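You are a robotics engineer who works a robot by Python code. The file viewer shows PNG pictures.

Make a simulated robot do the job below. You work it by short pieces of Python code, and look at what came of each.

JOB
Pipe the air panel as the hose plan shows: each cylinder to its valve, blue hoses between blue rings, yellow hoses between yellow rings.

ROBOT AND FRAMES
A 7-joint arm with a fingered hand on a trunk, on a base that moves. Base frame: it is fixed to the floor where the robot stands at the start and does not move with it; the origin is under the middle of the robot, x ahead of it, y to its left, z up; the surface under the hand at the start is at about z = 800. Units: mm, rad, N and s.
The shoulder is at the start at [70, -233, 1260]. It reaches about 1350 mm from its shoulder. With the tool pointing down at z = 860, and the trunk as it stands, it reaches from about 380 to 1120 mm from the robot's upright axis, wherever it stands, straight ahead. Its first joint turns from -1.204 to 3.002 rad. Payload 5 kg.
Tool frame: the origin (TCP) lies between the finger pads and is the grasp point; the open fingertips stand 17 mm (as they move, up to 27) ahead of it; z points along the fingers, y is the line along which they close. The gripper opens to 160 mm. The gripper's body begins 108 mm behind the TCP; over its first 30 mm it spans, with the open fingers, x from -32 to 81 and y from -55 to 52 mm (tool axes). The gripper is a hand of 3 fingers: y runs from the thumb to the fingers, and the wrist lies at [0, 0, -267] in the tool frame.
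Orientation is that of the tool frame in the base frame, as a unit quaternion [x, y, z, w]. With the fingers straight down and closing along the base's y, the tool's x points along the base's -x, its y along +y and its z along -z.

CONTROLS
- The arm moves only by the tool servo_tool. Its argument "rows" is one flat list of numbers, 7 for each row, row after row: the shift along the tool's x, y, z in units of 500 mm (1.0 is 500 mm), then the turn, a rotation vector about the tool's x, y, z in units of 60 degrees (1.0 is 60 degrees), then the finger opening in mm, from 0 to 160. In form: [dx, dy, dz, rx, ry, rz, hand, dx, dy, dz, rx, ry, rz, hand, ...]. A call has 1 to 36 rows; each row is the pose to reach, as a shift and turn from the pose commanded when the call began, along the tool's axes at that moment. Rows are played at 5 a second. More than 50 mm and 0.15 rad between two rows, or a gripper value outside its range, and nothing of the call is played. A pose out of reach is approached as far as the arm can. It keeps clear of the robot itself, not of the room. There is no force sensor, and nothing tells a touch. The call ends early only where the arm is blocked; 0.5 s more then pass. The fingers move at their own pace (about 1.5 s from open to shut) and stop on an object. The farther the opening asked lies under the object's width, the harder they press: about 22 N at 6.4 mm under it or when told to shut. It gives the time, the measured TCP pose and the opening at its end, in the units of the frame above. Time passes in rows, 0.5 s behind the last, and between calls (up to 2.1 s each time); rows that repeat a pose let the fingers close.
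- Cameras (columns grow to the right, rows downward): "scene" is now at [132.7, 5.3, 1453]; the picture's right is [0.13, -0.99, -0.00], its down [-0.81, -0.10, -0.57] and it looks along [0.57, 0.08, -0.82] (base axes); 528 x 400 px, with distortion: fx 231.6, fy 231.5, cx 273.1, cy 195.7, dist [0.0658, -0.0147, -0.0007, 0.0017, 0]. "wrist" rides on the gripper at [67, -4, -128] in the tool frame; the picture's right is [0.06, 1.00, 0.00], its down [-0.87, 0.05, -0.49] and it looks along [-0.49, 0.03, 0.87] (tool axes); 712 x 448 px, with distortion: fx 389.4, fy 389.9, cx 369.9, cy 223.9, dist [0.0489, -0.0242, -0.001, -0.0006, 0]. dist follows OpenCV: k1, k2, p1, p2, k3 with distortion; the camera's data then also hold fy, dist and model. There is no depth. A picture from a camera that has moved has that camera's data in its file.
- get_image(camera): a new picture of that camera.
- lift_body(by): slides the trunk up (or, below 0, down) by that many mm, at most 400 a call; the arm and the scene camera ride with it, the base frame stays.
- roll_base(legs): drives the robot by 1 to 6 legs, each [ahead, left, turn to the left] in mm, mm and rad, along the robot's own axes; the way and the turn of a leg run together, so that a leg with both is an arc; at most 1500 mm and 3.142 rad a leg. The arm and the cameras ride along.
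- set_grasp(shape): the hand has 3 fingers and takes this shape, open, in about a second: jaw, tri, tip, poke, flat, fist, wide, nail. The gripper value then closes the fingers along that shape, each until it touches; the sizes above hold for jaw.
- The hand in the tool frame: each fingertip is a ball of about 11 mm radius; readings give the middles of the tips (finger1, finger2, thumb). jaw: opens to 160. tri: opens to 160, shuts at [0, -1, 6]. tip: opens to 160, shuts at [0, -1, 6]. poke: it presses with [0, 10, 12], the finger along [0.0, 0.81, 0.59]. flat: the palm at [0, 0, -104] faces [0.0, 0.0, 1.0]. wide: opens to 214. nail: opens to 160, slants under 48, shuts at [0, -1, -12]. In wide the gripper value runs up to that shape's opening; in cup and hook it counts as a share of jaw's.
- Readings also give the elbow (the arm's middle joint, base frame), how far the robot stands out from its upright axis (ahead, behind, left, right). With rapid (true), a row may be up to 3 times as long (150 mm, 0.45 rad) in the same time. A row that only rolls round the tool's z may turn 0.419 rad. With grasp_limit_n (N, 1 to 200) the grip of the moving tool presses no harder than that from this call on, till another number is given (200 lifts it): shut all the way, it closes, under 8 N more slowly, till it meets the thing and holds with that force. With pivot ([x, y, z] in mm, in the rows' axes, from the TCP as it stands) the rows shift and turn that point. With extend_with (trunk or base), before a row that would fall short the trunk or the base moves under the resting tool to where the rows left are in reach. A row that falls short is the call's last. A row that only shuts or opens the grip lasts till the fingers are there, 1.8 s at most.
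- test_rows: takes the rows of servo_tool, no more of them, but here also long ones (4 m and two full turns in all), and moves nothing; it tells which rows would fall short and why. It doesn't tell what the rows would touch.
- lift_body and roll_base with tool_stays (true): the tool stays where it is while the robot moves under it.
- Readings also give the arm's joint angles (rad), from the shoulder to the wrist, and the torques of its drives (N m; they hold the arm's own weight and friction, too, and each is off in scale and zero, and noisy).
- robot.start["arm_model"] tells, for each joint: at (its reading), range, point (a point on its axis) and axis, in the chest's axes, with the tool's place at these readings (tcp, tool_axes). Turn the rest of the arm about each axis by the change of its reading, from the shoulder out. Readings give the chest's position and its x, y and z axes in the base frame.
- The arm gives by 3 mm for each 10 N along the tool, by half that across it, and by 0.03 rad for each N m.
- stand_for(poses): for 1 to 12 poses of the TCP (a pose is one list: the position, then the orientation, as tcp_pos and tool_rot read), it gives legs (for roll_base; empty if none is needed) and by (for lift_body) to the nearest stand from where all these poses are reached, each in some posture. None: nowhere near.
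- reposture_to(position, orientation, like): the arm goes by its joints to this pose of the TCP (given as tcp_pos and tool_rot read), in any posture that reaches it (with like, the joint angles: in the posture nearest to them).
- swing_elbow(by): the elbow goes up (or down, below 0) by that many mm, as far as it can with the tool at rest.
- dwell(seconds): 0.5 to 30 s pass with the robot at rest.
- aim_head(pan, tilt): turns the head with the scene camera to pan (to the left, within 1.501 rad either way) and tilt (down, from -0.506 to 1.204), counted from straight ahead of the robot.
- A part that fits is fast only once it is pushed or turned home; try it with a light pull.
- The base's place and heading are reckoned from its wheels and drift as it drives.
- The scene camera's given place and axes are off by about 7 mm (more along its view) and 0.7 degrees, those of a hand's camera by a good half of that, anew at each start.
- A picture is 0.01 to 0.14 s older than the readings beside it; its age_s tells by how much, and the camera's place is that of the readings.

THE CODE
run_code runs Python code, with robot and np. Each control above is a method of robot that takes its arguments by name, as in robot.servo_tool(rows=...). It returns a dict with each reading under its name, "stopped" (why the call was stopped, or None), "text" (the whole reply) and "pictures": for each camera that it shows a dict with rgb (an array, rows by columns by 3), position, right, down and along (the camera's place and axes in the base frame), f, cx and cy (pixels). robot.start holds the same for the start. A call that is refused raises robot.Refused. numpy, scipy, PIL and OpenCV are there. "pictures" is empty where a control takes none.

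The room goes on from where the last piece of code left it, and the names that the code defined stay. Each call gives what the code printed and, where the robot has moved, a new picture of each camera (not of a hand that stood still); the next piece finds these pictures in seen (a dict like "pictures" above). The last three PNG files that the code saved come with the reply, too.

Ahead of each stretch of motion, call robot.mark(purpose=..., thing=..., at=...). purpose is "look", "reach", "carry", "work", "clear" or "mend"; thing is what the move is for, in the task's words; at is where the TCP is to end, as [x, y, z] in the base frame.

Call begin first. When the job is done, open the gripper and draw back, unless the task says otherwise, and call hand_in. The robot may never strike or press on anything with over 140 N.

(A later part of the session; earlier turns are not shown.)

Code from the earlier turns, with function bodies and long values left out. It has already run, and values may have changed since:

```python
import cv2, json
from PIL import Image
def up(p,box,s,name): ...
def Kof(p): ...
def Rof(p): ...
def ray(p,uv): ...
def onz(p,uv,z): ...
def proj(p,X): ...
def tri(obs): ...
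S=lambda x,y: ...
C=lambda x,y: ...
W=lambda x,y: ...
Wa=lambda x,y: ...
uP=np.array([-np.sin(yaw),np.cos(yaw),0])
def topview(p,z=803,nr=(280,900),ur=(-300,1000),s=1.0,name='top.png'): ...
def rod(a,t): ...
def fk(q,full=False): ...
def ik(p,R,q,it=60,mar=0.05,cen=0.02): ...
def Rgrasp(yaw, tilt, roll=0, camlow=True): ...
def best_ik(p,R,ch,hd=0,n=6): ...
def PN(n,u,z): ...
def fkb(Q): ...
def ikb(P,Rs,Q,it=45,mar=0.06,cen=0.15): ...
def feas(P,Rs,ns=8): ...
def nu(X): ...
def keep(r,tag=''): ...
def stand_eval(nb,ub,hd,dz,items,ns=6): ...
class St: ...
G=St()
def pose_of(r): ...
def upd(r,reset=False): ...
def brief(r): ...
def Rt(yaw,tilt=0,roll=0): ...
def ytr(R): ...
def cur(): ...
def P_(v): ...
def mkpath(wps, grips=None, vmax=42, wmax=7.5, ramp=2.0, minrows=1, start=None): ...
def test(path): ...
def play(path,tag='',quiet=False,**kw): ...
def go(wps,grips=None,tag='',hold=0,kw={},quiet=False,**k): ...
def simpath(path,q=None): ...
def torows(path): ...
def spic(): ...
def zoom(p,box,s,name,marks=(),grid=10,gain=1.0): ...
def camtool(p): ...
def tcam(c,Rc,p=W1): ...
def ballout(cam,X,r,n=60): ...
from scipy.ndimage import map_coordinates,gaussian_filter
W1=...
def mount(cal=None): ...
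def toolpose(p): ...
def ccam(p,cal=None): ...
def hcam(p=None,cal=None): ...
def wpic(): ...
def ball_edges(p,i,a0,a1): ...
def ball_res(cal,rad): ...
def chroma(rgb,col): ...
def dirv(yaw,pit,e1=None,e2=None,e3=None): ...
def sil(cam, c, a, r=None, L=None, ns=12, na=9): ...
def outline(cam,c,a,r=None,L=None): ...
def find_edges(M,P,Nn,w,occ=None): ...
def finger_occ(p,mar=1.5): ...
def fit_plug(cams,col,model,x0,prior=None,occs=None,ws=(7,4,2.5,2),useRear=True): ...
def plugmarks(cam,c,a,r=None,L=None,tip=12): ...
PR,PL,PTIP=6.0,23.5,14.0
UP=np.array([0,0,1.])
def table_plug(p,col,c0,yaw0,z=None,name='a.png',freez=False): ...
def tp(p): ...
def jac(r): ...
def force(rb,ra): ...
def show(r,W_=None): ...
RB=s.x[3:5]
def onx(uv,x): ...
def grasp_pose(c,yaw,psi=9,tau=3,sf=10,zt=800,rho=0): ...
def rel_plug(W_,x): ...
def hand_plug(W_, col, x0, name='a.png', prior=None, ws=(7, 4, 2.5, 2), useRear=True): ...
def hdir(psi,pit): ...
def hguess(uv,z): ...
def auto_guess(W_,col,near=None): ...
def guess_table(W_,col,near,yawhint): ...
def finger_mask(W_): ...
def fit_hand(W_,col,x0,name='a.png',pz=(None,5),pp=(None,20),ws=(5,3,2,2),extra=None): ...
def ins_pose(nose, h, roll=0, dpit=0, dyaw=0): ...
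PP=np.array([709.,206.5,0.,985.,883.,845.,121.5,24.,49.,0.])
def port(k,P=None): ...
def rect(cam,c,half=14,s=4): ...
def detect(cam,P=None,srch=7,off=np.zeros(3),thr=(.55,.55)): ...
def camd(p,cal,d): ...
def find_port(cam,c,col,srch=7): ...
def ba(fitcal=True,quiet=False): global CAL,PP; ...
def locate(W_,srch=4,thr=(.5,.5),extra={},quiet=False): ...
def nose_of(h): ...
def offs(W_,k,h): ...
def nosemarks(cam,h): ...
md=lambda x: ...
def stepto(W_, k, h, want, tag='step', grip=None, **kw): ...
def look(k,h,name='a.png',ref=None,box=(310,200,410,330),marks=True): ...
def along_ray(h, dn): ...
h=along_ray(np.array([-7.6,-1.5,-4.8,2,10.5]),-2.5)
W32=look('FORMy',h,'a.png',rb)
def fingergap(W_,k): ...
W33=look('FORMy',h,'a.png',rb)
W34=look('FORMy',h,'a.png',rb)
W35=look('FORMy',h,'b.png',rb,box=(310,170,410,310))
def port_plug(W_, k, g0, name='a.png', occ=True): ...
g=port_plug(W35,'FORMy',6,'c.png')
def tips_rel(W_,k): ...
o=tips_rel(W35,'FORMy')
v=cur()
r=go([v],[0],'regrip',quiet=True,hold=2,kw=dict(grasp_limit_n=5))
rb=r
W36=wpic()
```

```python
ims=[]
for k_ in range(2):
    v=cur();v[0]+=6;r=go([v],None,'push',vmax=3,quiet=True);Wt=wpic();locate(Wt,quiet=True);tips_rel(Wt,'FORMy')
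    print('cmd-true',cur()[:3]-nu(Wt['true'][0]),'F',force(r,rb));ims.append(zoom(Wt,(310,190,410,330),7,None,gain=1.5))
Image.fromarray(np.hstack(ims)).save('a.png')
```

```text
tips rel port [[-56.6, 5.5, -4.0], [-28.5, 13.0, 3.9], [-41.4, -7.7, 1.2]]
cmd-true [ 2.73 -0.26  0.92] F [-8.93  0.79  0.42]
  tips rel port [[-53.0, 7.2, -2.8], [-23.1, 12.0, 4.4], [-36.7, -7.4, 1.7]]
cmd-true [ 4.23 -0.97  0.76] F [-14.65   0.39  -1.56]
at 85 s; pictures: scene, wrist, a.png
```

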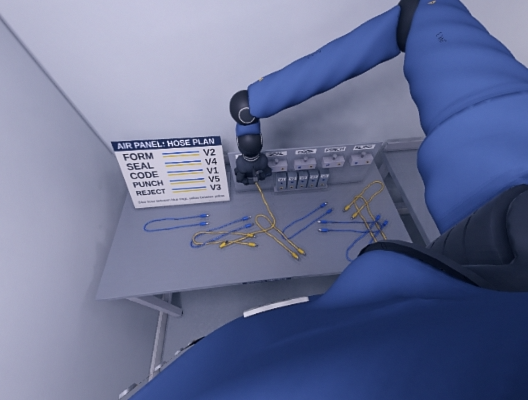

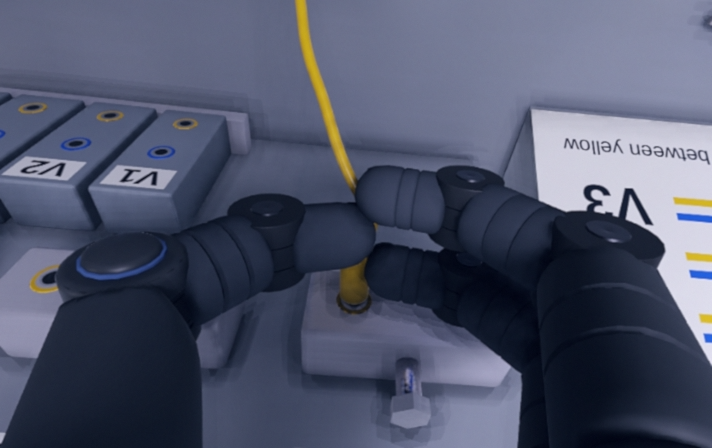

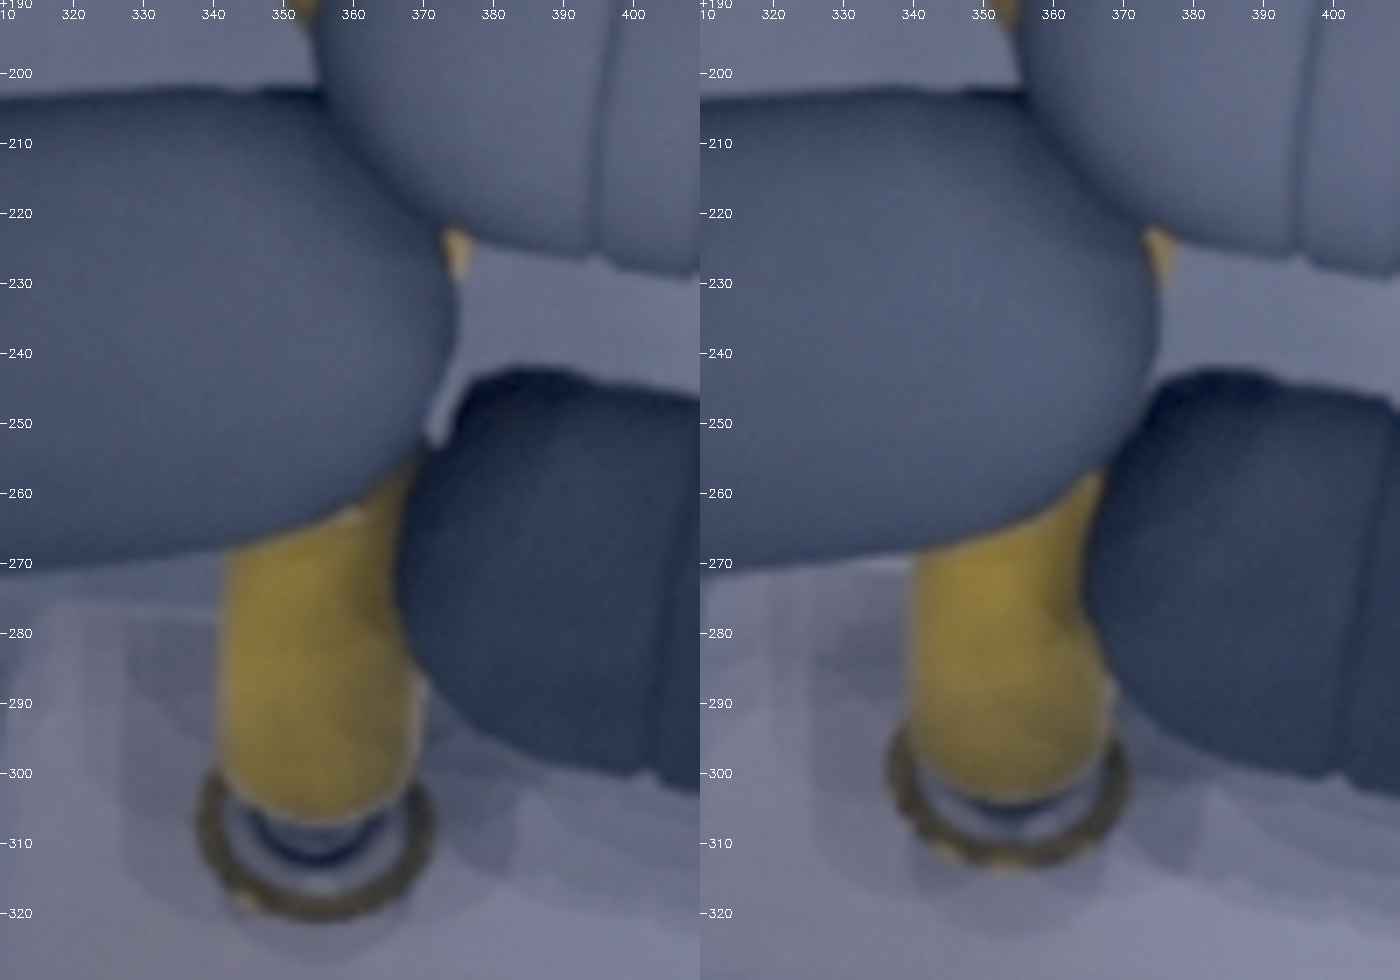

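```python
ims=[]
def gap_est(W_,k):
    # gap between sleeve and face from where the sleeve's front edge shows against the ring
    cam=W_['cam'];pt=PN(*port(k));a=dirv(PP[2],0);gs=np.arange(-2,17,.1)
    v=cam['position']-pt;w=v-(v@a)*a;w/=np.linalg.norm(w);s=np.cross(a,w);M=chroma(W_['rgb'],k[-1]);sc=np.zeros(len(gs))
    for th in np.linspace(-.5,.5,7):
        uv=proj(cam,pt-np.outer(gs,a)+PR*(np.cos(th)*w+np.sin(th)*s));sc+=map_coordinates(M,[uv[:,1],uv[:,0]],order=1)
    d=np.gradient(gaussian_filter(sc/7,3));return round(float(gs[d.argmax()]),1)
print(gap_est(W35,'FORMy'),gap_est(W36,'FORMy'),gap_est(Wt,'FORMy'))
for k_ in range(2):
    v=cur();v[0]+=4;r=go([v],None,'push',vmax=3,quiet=True);Wt=wpic();locate(Wt,quiet=True);tips_rel(Wt,'FORMy')
    F=force(r,rb);print('gap',gap_est(Wt,'FORMy'),'cmd-true',cur()[:3]-nu(Wt['true'][0]),'F',F);ims.append(zoom(Wt,(310,190,410,330),7,None,gain=1.5))
    if F[0]<-26:break
Image.fromarray(np.hstack(ims)).save('a.png')
```

```text
7.2 7.9 4.6
  tips rel port [[-48.5, 7.0, -4.1], [-18.9, 12.1, 4.8], [-32.5, -7.3, 2.2]]
gap -1.4 cmd-true [ 4.04 -1.12  0.25] F [-16.93   1.24   0.93]
  tips rel port [[-48.0, 6.9, -3.7], [-18.4, 12.0, 5.2], [-33.1, -7.0, 2.6]]
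gap -1.4 cmd-true [ 7.5  -0.99 -0.12] F [-24.08   2.29   0.65]
at 87 s; pictures: scene, wrist, a.png
```

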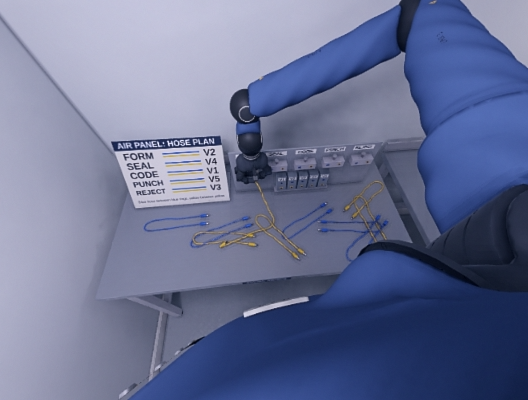

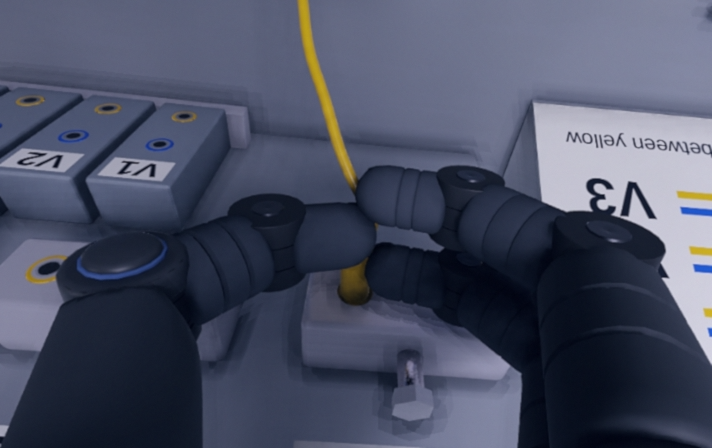

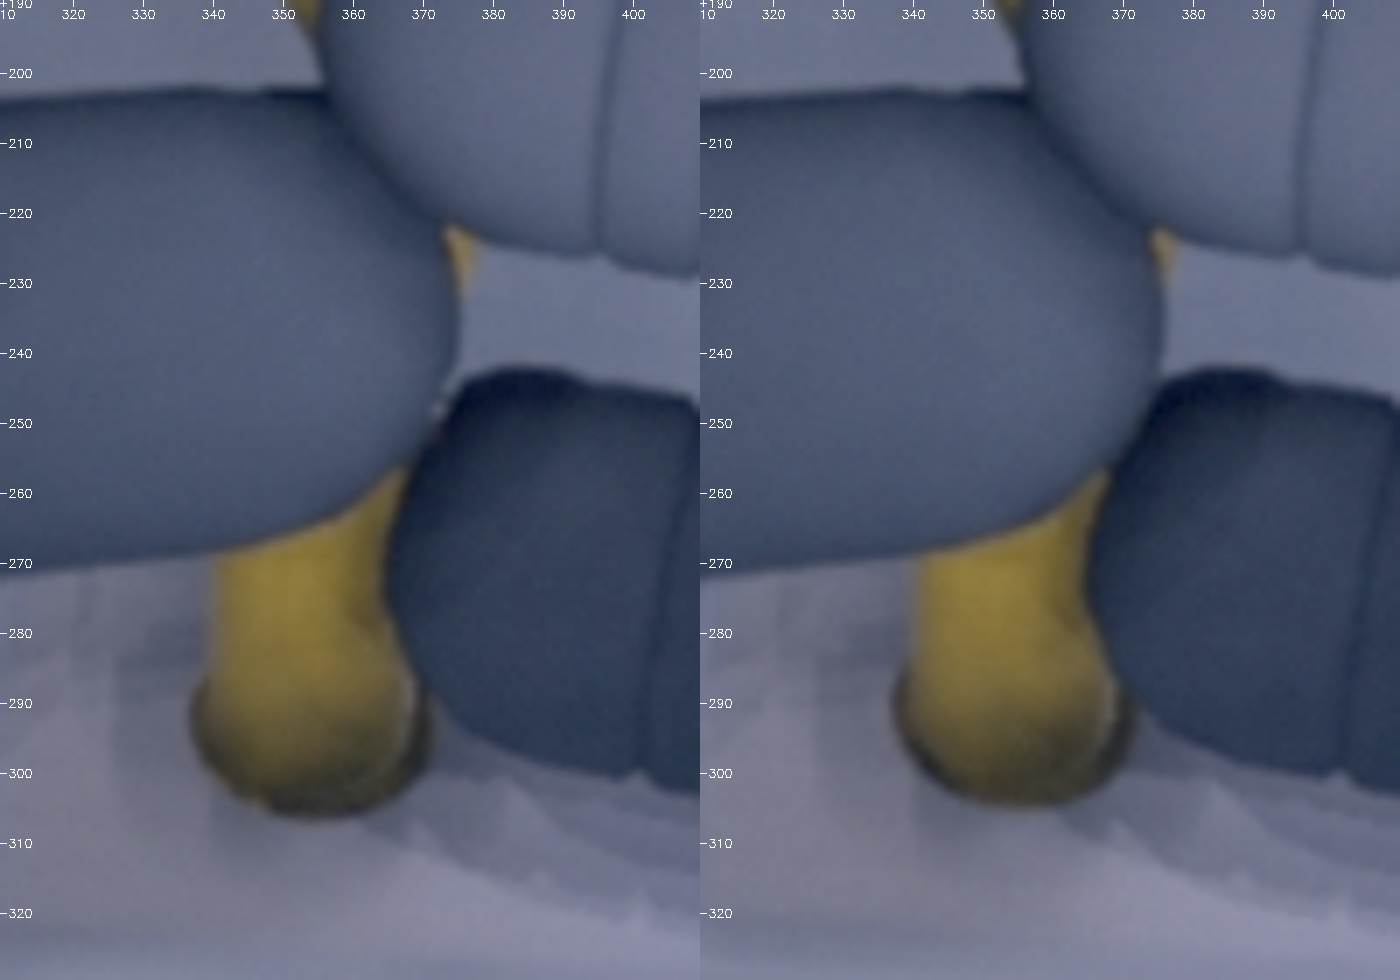

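```python
robot.mark(purpose='work',thing='light pull on the plug in FORM yellow port',at=list(P_(cur()-[12,0,0,0,0,0])))
v=cur();v[0]-=12;r=go([v],None,'pull',vmax=4,quiet=True);Wt=wpic();locate(Wt,quiet=True);tips_rel(Wt,'FORMy')
print('gap',gap_est(Wt,'FORMy'),'cmd-true',cur()[:3]-nu(Wt['true'][0]),'F',force(r,rb));i1=zoom(Wt,(310,190,410,330),7,None,gain=1.5)
robot.mark(purpose='clear',thing='plug in FORM yellow port',at=list(P_(cur()+[-10,0,25,0,0,0])))
v=cur();r=go([v,v+[-3,0,8,0,0,0],v+[-12,0,30,0,0,0]],[14,24,26],'release',vmax=8,quiet=True,minrows=6);W37=wpic();locate(W37);print(gap_est(W37,'FORMy'))
q=proj(W37['cam'],PN(*port('FORMy')));Image.fromarray(np.hstack([i1,zoom(W37,(q[0]-50,q[1]-100,q[0]+50,q[1]+40),7,None,gain=1.5)])).save('a.png')
def stop(name='top.png',p=None):
    p=p or spic();return topview(p,z=803,nr=(290,760),ur=(-230,960),s=1.2,name=name)
stop();
```

```text
tips rel port [[-51.3, 6.0, -2.6], [-23.0, 12.1, 4.2], [-36.6, -7.8, 2.9]]
gap -1.5 cmd-true [-0.68 -0.12  0.1 ] F [-2.94 -1.63  2.56]
locate ['V1y', 'V1b', 'V2y', 'V2b', 'V3y', 'V3b'] [ 0.15  0.45 -0.16  0.9   0.08  0.57] rms 0.28
-1.3
at 90 s; pictures: scene, wrist, a.png, top.png
```

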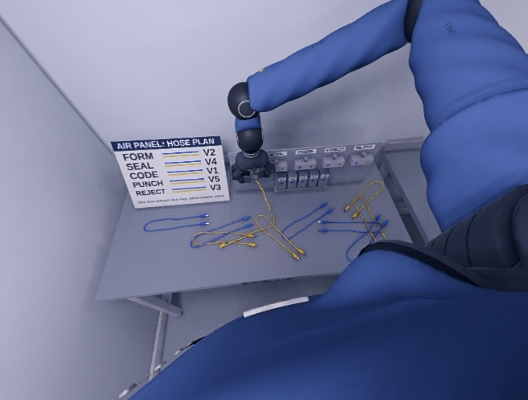

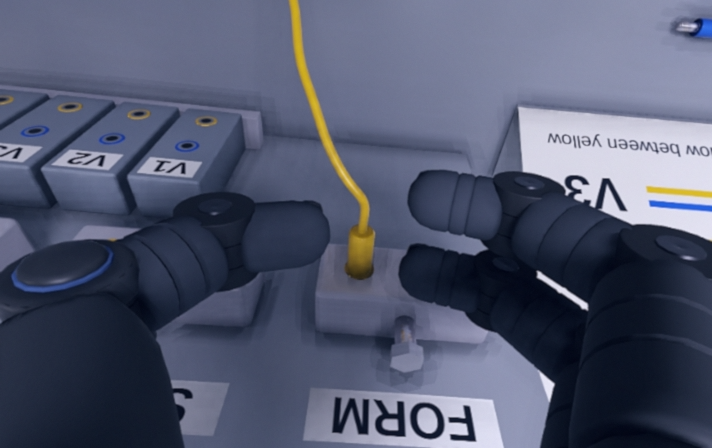

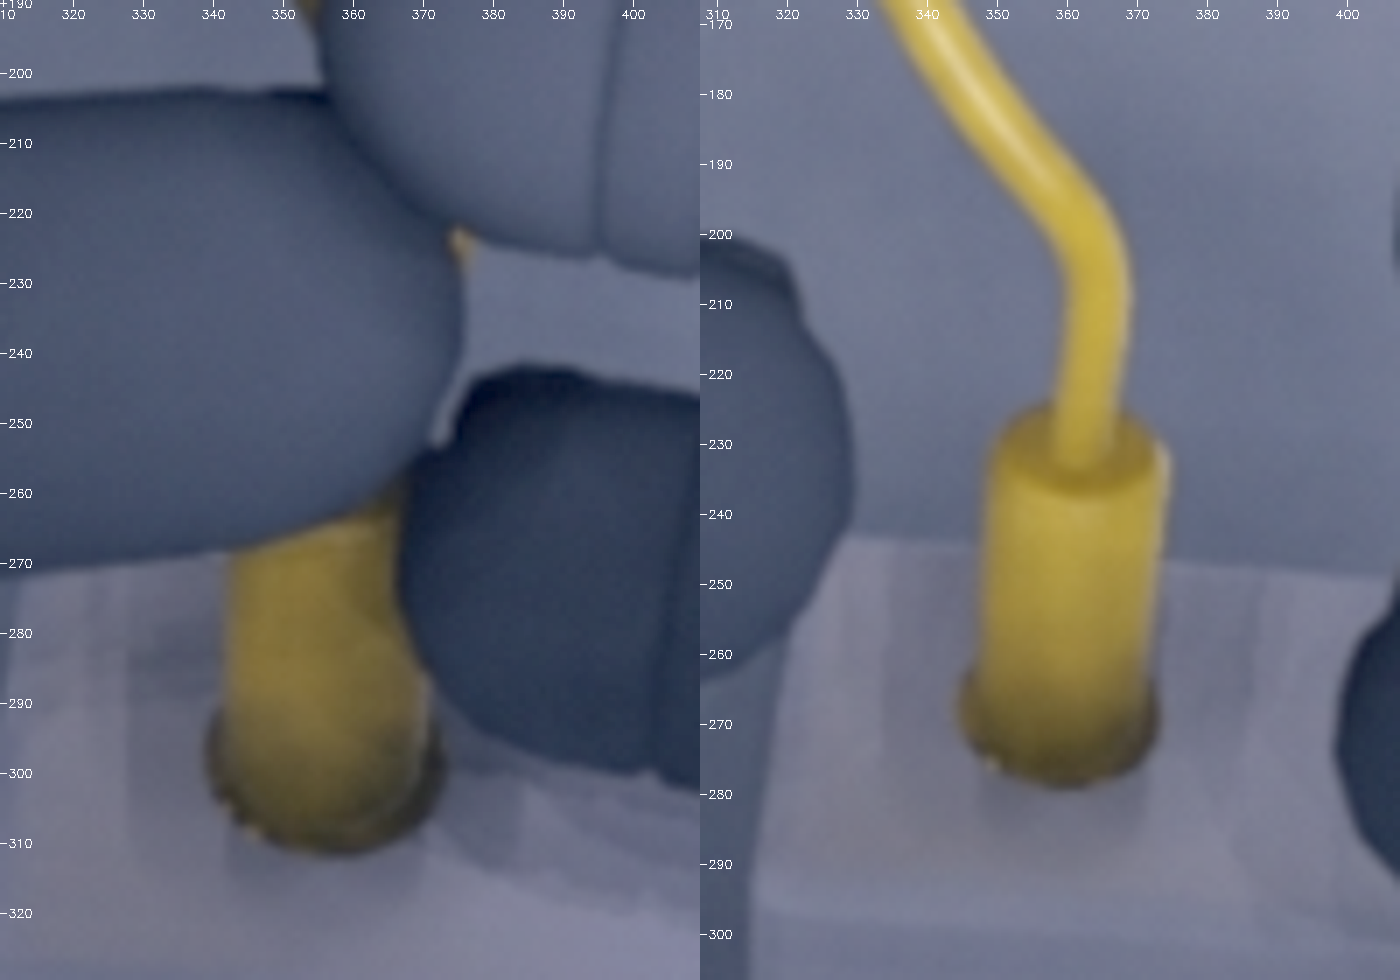

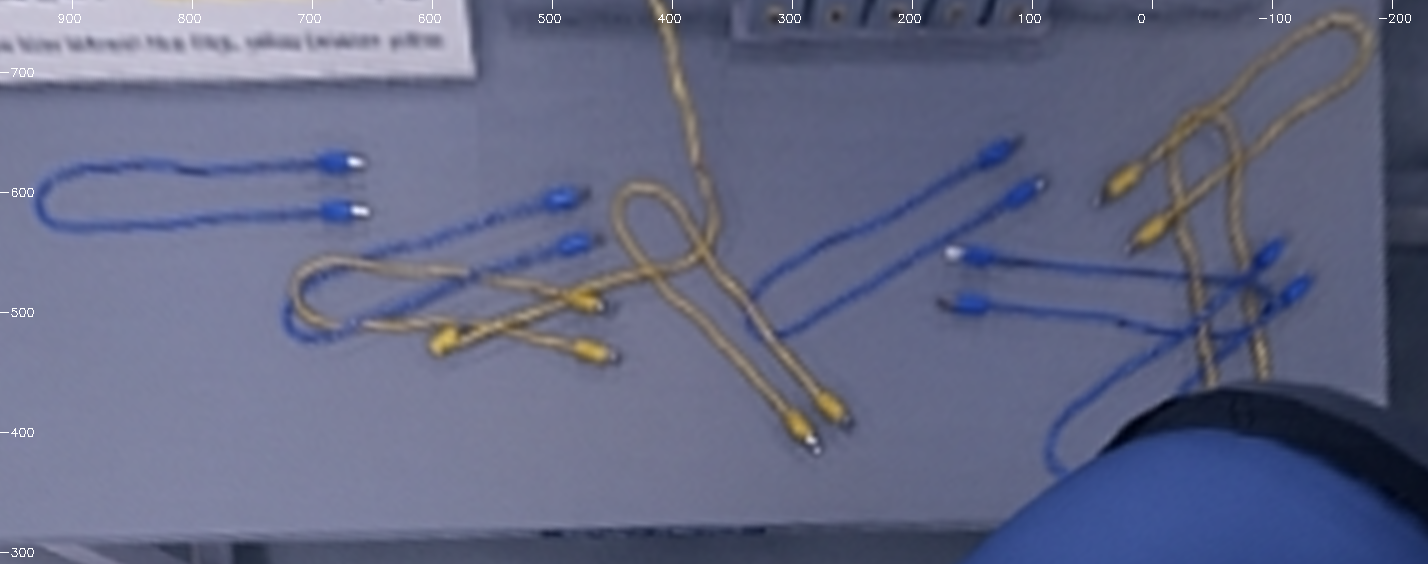

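```python
s5=spic();zoom(s5,(185,215,285,265),14,'a.png')
DONE=['FORMy']
```

```text
at 90 s; pictures: a.png
```

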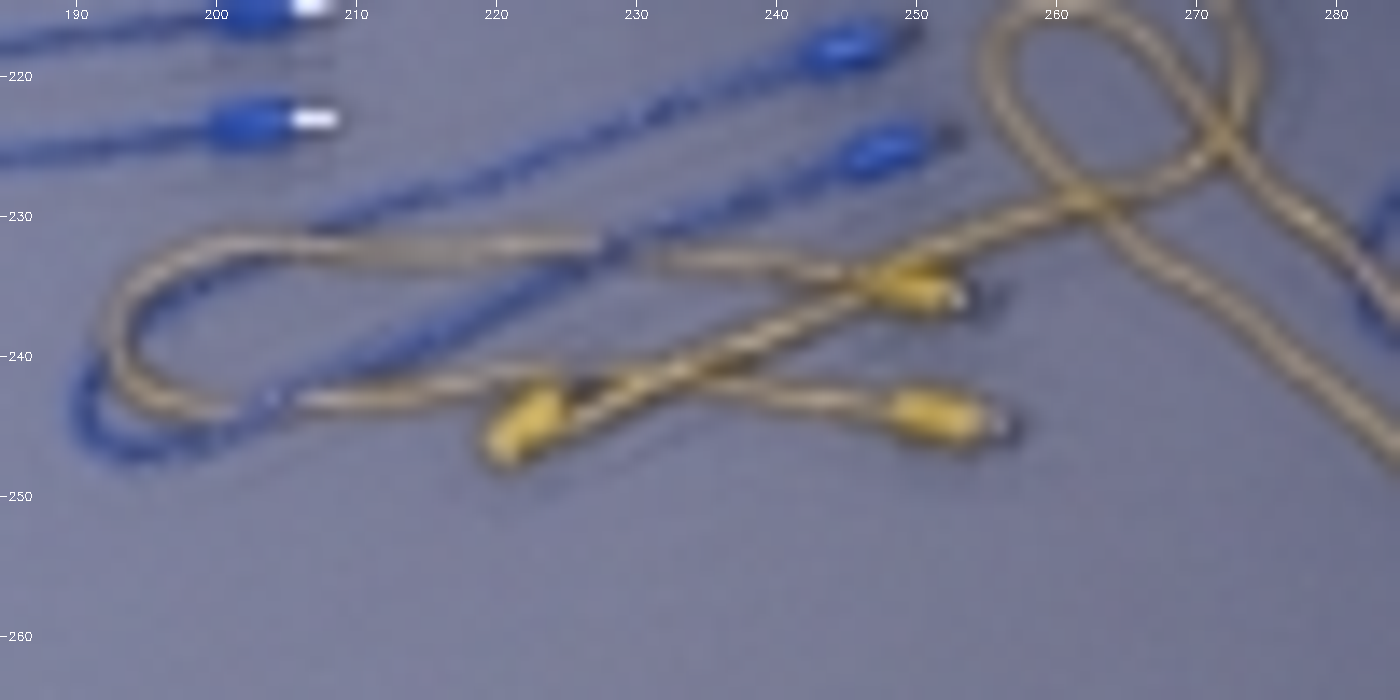

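```python
robot.mark(purpose='reach',thing='free plug of the FORM yellow hose',at=list(PN(468,590,801)))
p=mkpath([[590,470,1010,-8,8,0],[460,595,890,-45,2,0]],[26,26],vmax=40,wmax=7);simpath(p)
r=play(p,'hover');W38=wpic()
```

```text
ok [ 1.35  0.29 -1.98  1.93 -1.23 -0.38  2.75] elbow [ 649.32  258.13 1402.07]
t 92.3 nuz [460.07 593.62 889.3 ] ytr [-44.81   2.16   0.  ] w 24.5 tips [[14.8, 22.5, -12.2], [-14.9, 22.8, -11.5], [-1.1, -24.7, -13.0]] stopped None
   q [1.365, 0.276, -2.007, 1.941, -1.213, -0.377, 2.763] tau [43.11, 1.71, 15.96, -0.48, 0.21, 0.51, -0.39] elbow [ 645.15  263.74 1412.7 ] trunk [-929.0, 11.0]
   err nuz [ 0.07 -1.38 -0.7 ] ang [0.19 0.16 0.  ]
at 92 s; pictures: scene, wrist
```

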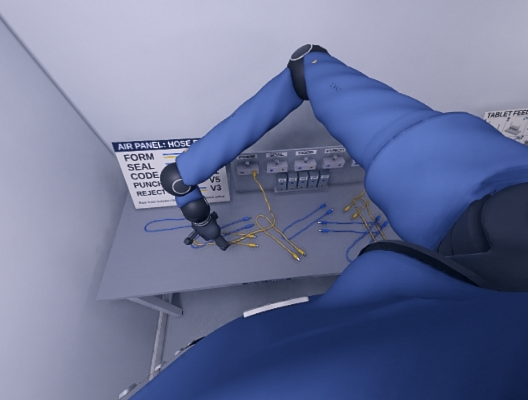

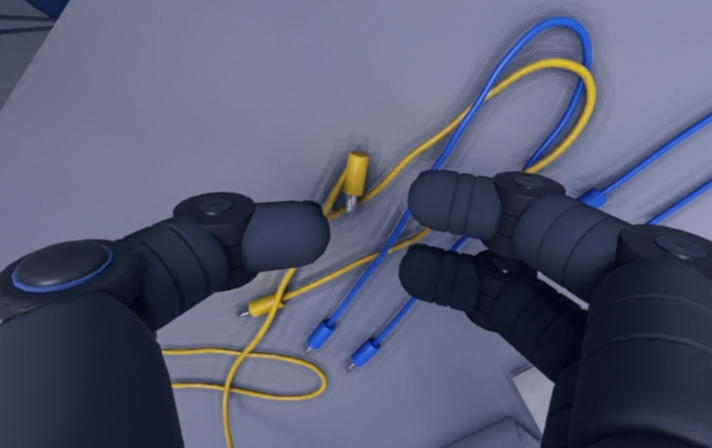

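```python
zoom(W38,(300,125,410,235),9,'a.png',gain=1.4)
s6=spic()
cam=ccam(W38)
for uv5,uvw in [((222.5,244.3),(356,174)),((225.5,242.3),(351,208))]:
    X,e=tri([(s5,uv5),(cam,uvw)]);print(nu(X),e[0])
X,e=tri([(s5,(251.5,244.3)),(ccam(W1),(279,302))]);print('ref y2b',nu(X),e[0])
X,e=tri([(s5,(247.5,225.2)),(cam,(321,334))]);print('ref b2b',nu(X),e[0])
md=lambda x:(PN(*x[:3]),dirv(x[3],x[4]))
for z0,p0 in((808,0),(815,25),(822,40)):
    c=nu(onz(cam,(356,174),z0));x=fit_plug([cam],'y',md,[*c,-45,p0],None,[finger_occ(W38)]);print(x,np.std(G.fit.fun),np.sqrt(np.diag(np.linalg.inv(G.fit.jac.T@G.fit.jac))))
zoom(W38,(300,125,410,235),9,'b.png',plugmarks(cam,*md(x),tip=15),gain=1.4);
```

```text
[463.98 583.63 830.6 ] 2.954344085225098
[472.66 570.64 834.75] 0.1853769098012118
ref y2b [457.58 466.8  821.58] 2.3539785484378952
ref b2b [543.55 479.88 821.14] 4.594829509819756
[465.51 579.09 814.08 -49.81 -17.97] 0.9038800621345333 [0.71 0.7  2.28 0.56 2.16]
[467.37 577.3  808.16 -50.36  16.4 ] 0.8182132421460697 [0.71 0.71 2.25 0.6  2.97]
[466.74 577.83 810.98 -51.49  29.43] 0.9726258003019496 [0.66 0.65 2.2  0.63 2.53]
at 92 s; pictures: a.png, b.png
```

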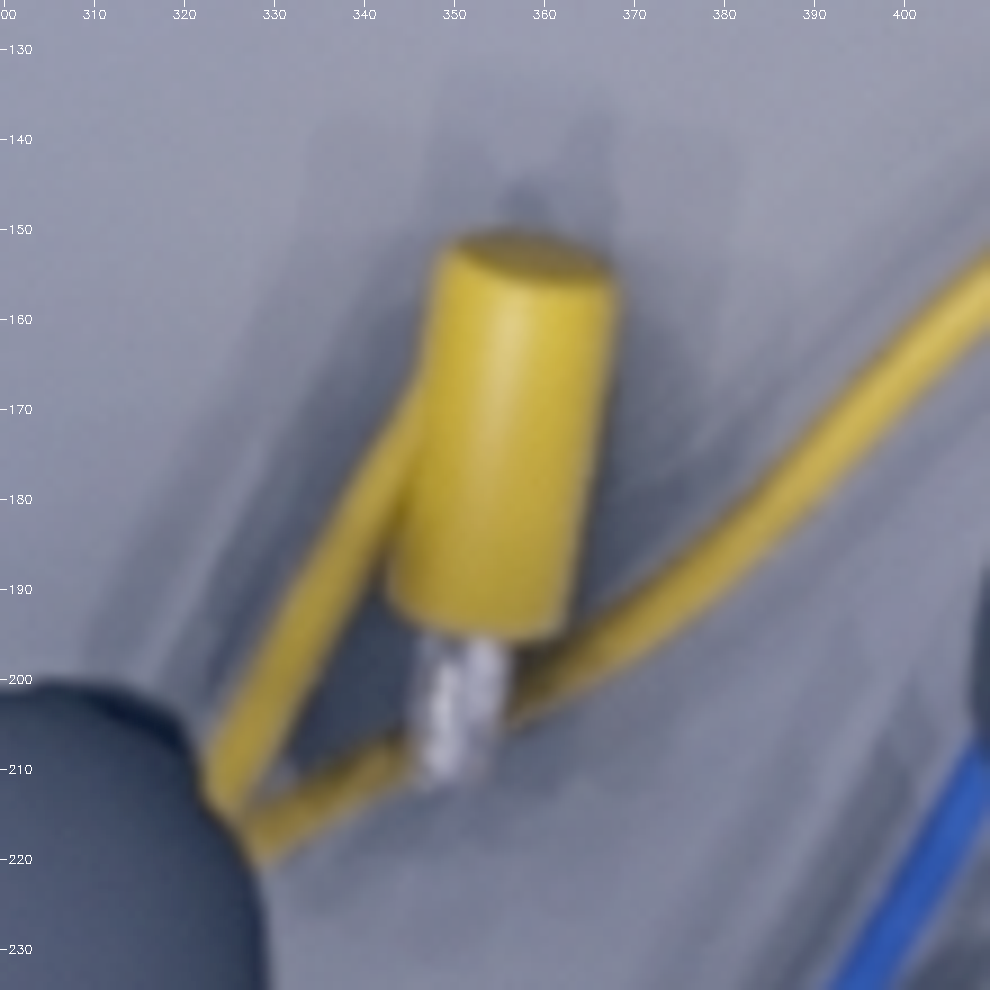

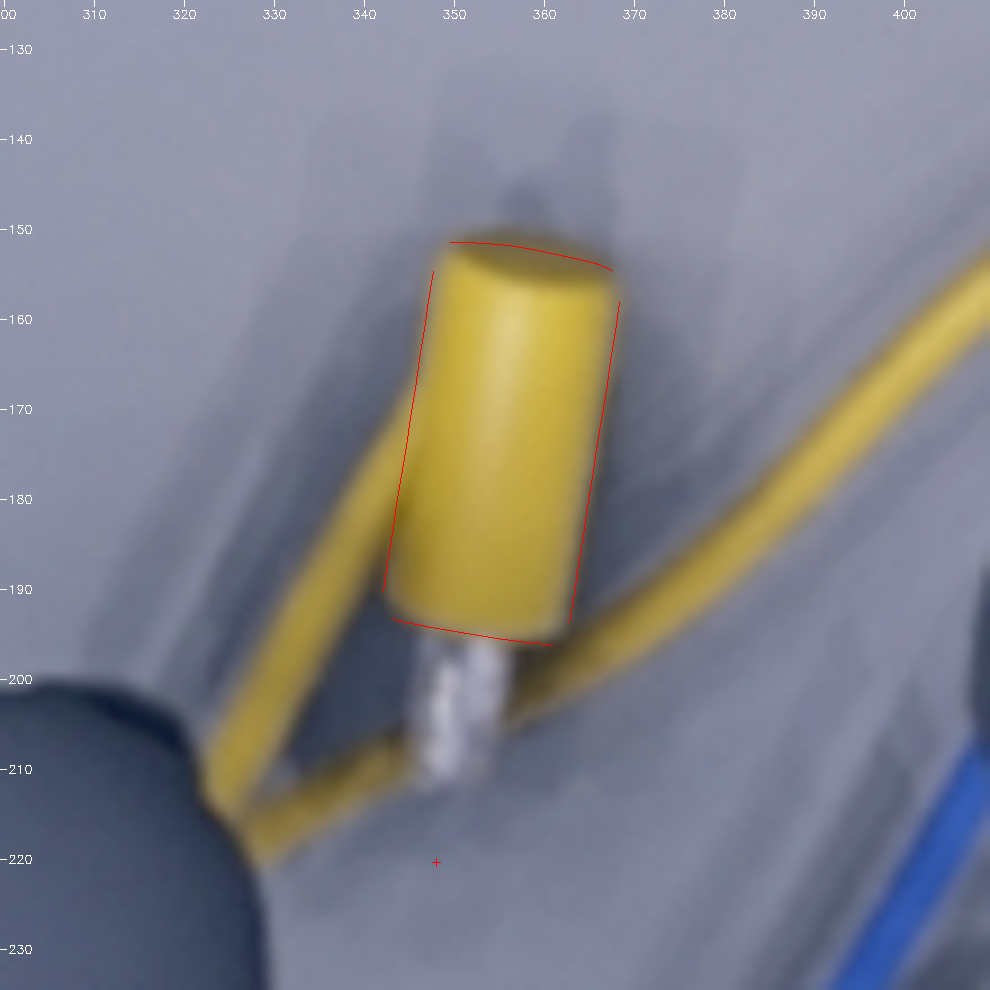

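```python
gp=grasp_pose((467.5,577),-50.5,psi=6,sf=10,tau=2);print(gp)
t_=gp.copy();t_[:3]+=nu(-dirv(-50.5,0)*10);t_[2]=828
r=go([t_],[24],'low',quiet=True,vmax=25);W39=wpic()
md=lambda x:(PN(*x[:3]),dirv(x[3],x[4]))
x=fit_plug([ccam(W38),ccam(W39)],'y',md,[467,577.5,809,-50.5,0],lambda x:[x[4]/4],[finger_occ(W38),finger_occ(W39)]);print(x,np.std(G.fit.fun))
def footmarks(W_,v,ws=(24,4),z=802):
    # where the fingertips of pose v would stand, drawn on the table
    cam=ccam(W_);R=Rt(*v[3:6]);o=[]
    for w_ in ws:
        for T,rad in(([15,w_/2+10.5,-12],10.2),([-15,w_/2+10.5,-12],10.2),([0,-w_/2-12,-12],11.2)):
            c=P_(v)+R@T;c[2]=z;o.append(proj(cam,[c+rad*dirv(t,0) for t in np.linspace(0,360,30)]))
    return o
gp=grasp_pose(x[:2],x[3],psi=6,sf=10,tau=2)
zoom(W39,(270,130,480,330),5,'a.png',plugmarks(ccam(W39),*md(x),tip=15),gain=1.4);zoom(W38,(280,110,440,250),7,'b.png',footmarks(W38,gp),gain=1.4);
```

```text
[459.87 585.41 800.88 -44.5    1.99  -0.21]
[465.12 579.95 815.36 -50.57 -17.5 ] 1.2305221879200383
at 94 s; pictures: scene, wrist, a.png, b.png
```

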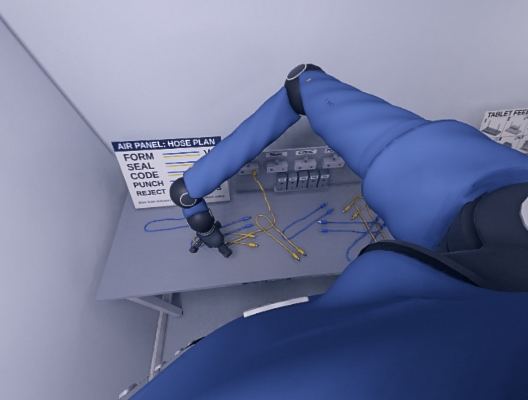

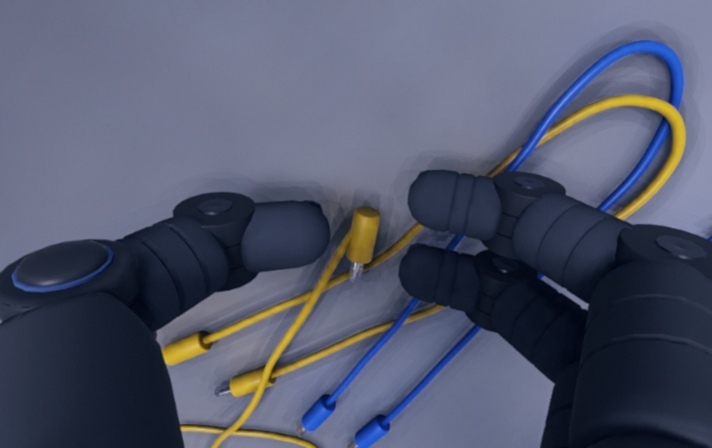

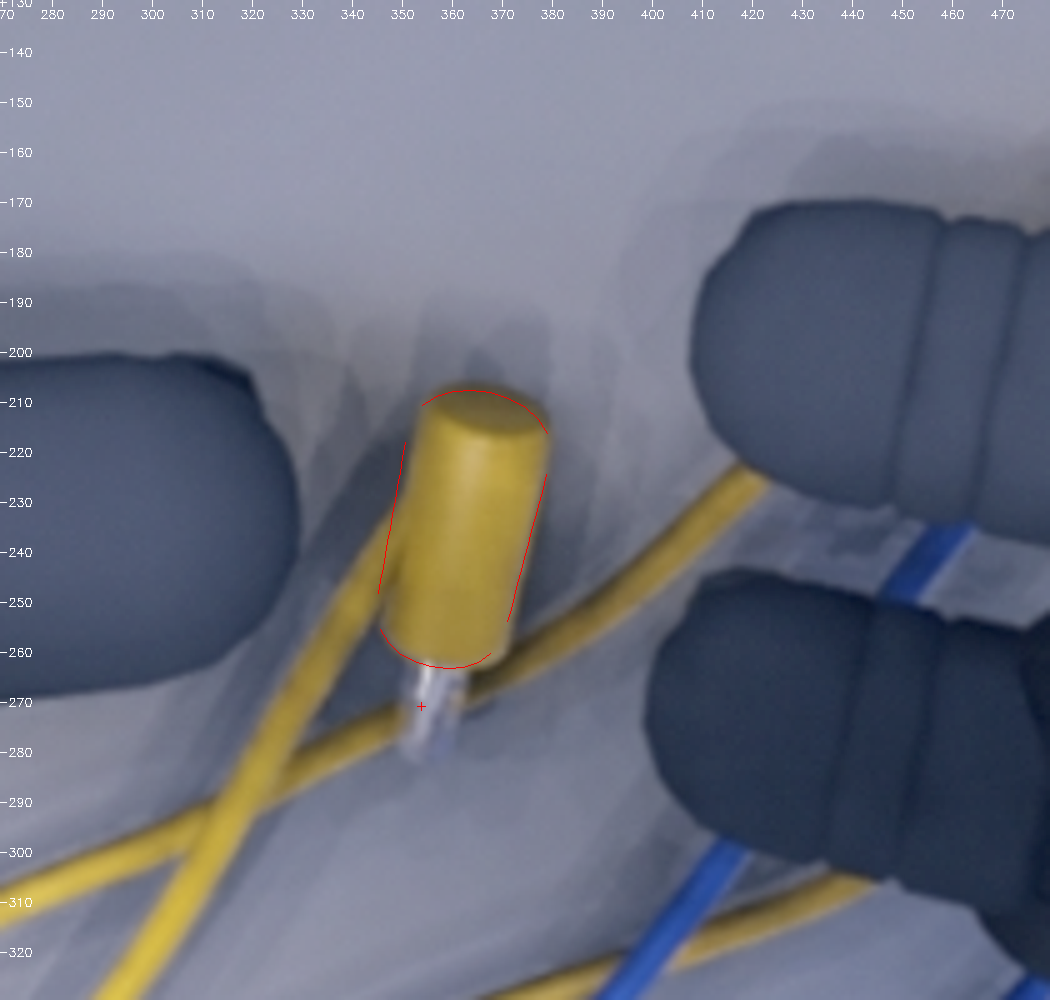

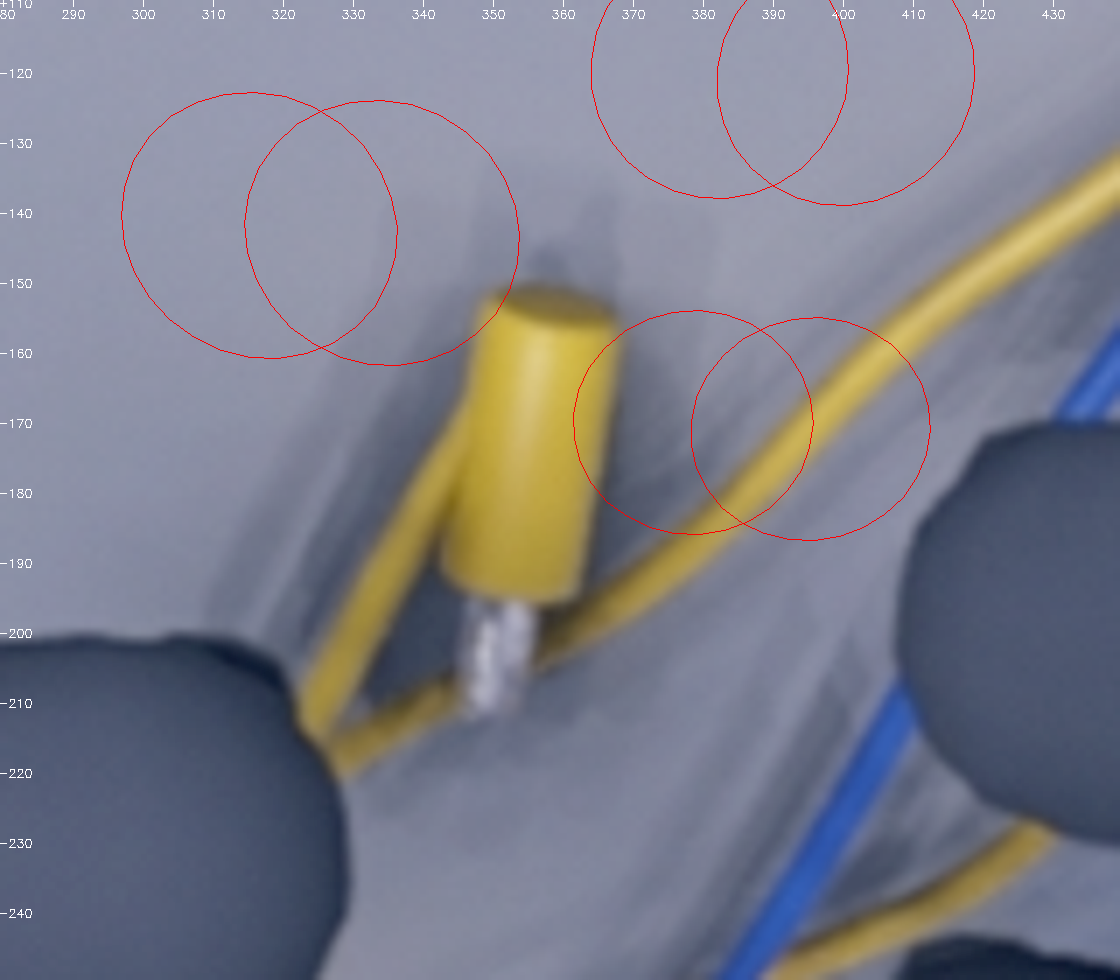

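```python
ca,cb=ccam(W38),ccam(W39)
for nm,p1,p2 in [('front top',(352.3,195.2),(358.3,263.3)),('rear top',(358,156),(366,216.3)),('nose',(349.3,211),(354.3,280.5)),('y2 under nose',(345,208.5),(349,274.5))]:
    X,e=tri([(ca,p1),(cb,p2)]);print(nm,nu(X),round(e[0],2))
md2=lambda x:(PN(*x[:3]),dirv(x[3],x[6]),x[4],x[5])
for pit in (0,5):
    x=fit_plug([ca,cb],'y',md2,[467,577.5,809,-50.5,6,24,pit],lambda x:[(x[6]-pit)/.5],[finger_occ(W38),finger_occ(W39)]);print(x,np.std(G.fit.fun))
zoom(W39,(310,180,430,300),8,'a.png',plugmarks(cb,*md2(x),tip=15),gain=1.4);
```

```text
front top [473.02 570.69 818.8 ] 0.35
rear top [458.3  588.22 816.55] 0.31
nose [480.31 561.51 816.56] 0.37
y2 under nose [480.17 557.7  809.13] 0.44
[466.13 578.72 812.24 -53.28   6.33  21.05  -0.16] 1.3101632579463522
[466.18 578.65 811.97 -53.78   6.35  20.99   4.71] 1.3112977297575568
at 94 s; pictures: a.png
```

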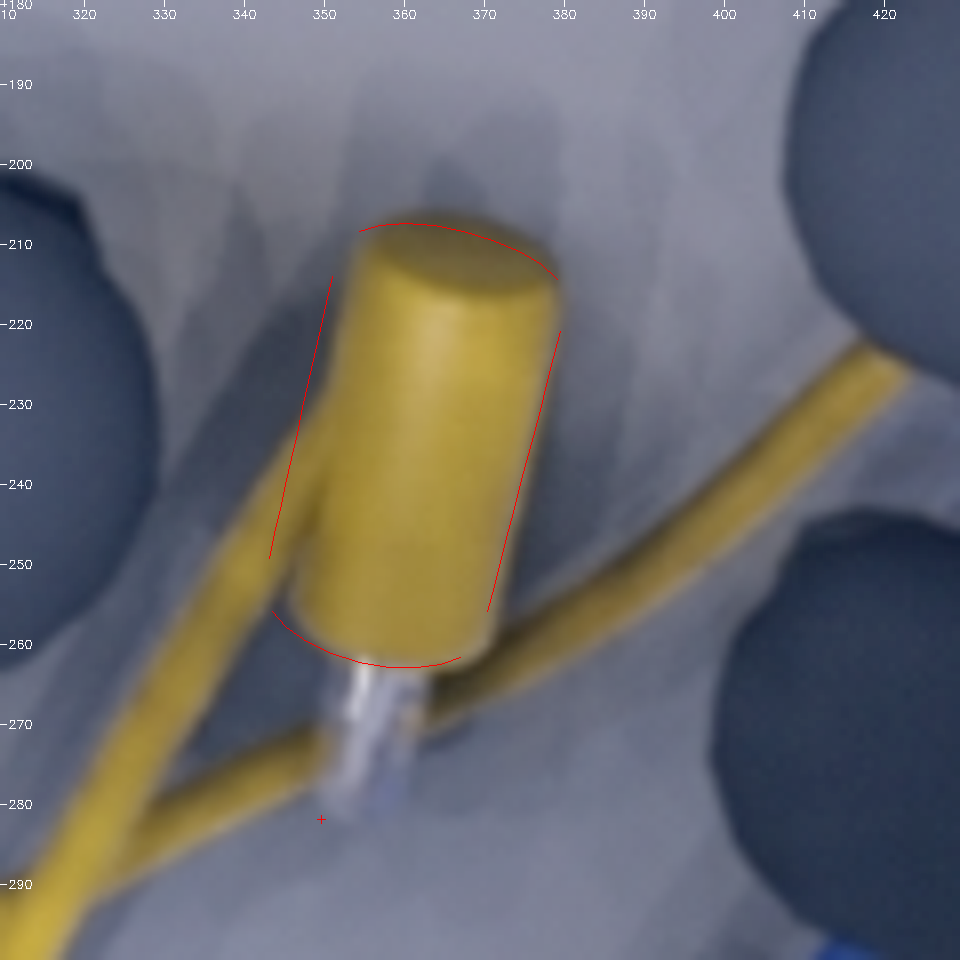

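```python
for nm,p1,p2 in [('b2b',(320.5,334),(318,413))]:
    X,e=tri([(ca,p1),(cb,p2)]);print(nm,nu(X),round(e[0],2))
gp=grasp_pose((467,577.8),-51,psi=6,sf=10,tau=2);d=cur()-tp(W39);gp[:2]+=d[:2]*.5;gp[2]=799.5
a=nu(dirv(-51,0));b_=gp.copy();b_[:3]-=a*13;b1=b_.copy();b1[2]=806
r0=G.r
r=go([b1,b_],[22,21],'land',quiet=True,vmax=9);Wt=wpic();print(tp(Wt),force(r,r0))
r=go([gp],[19],'slide',quiet=True,vmax=5);W40=wpic();print(tp(W40),force(r,r0),r['fingertips'])
h40=fit_hand(W40,'y',[*hguess((364,250),-8),6,0],'a.png')
zoom(W40,(270,160,470,340),5,'b.png',gain=1.5);
```

```text
b2b [544.57 472.99 811.7 ] 0.4
[451.79 597.32 801.12 -44.63   2.02  -0.05] [ 1.34 -3.56  4.27]
[458.77 587.14 800.13 -44.58   2.09   0.17] [ 0.18 -0.1   3.96] [[15.0, 20.3, -11.8], [-14.3, 20.0, -11.8], [0.6, -21.9, -12.8]]
in hand [-12.03  -2.36  -7.58   3.24  -8.55] sd [1.01 0.04 0.71 0.82 9.01] rms 0.79 n 39 0 nose [-38.44  -3.86 -11.56]
at 97 s; pictures: scene, wrist, a.png, b.png
```

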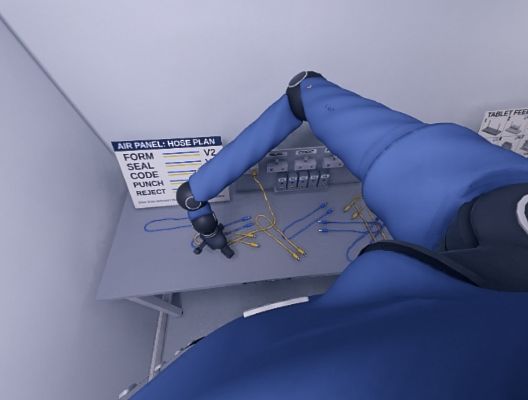

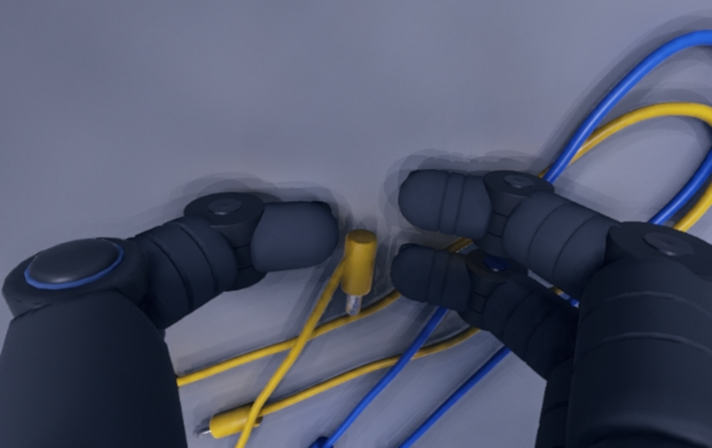

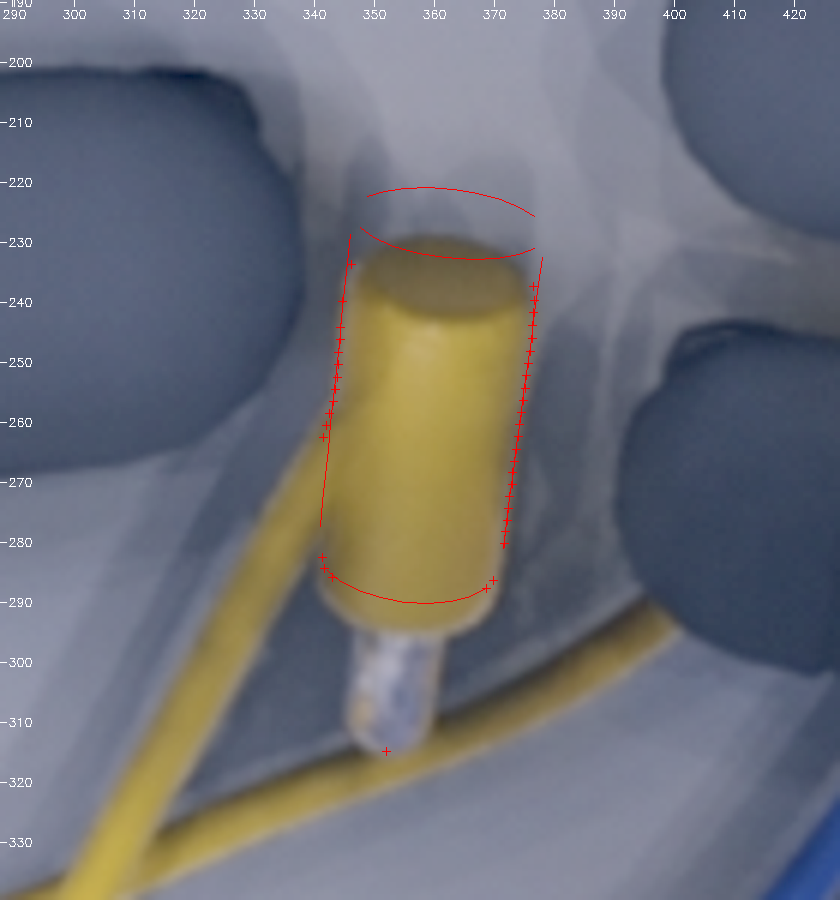

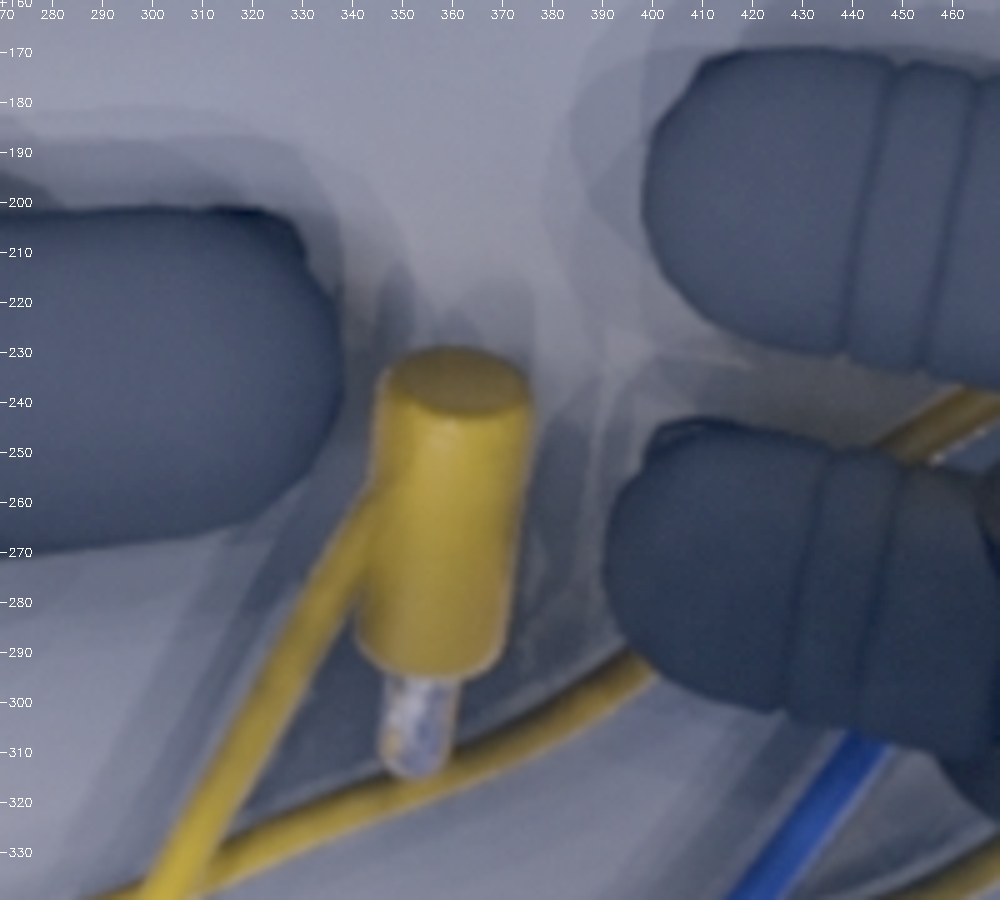

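```python
v=cur();v[:3]+=nu(dirv(v[3],0))*8+nu(dirv(v[3]+90,0))*(-1.5)
r=go([v],[17],'slide',quiet=True,vmax=5);W41=wpic()
r=go([v],[0],'close',quiet=True,hold=5,kw=dict(grasp_limit_n=5));W42=wpic();print(r['fingertips'])
robot.mark(purpose='carry',thing='free plug of the FORM yellow hose to V2 yellow port',at=list(PN(680,258,845)))
v[2]=850;r=go([v],[0],'lift',vmax=9,quiet=True);W43=wpic();print(r['fingertips'])
Image.fromarray(np.hstack([zoom(W_,(320,190,410,330),5,None,gain=1.6) for W_ in(W41,W42,W43)])).save('a.png')
```

```text
[[15.0, 4.8, -13.4], [-14.6, 13.6, -11.9], [0.5, -13.1, -14.3]]
[[15.1, 4.1, -12.9], [-14.6, 12.2, -10.5], [0.5, -13.1, -14.3]]
at 105 s; pictures: scene, wrist, a.png
```

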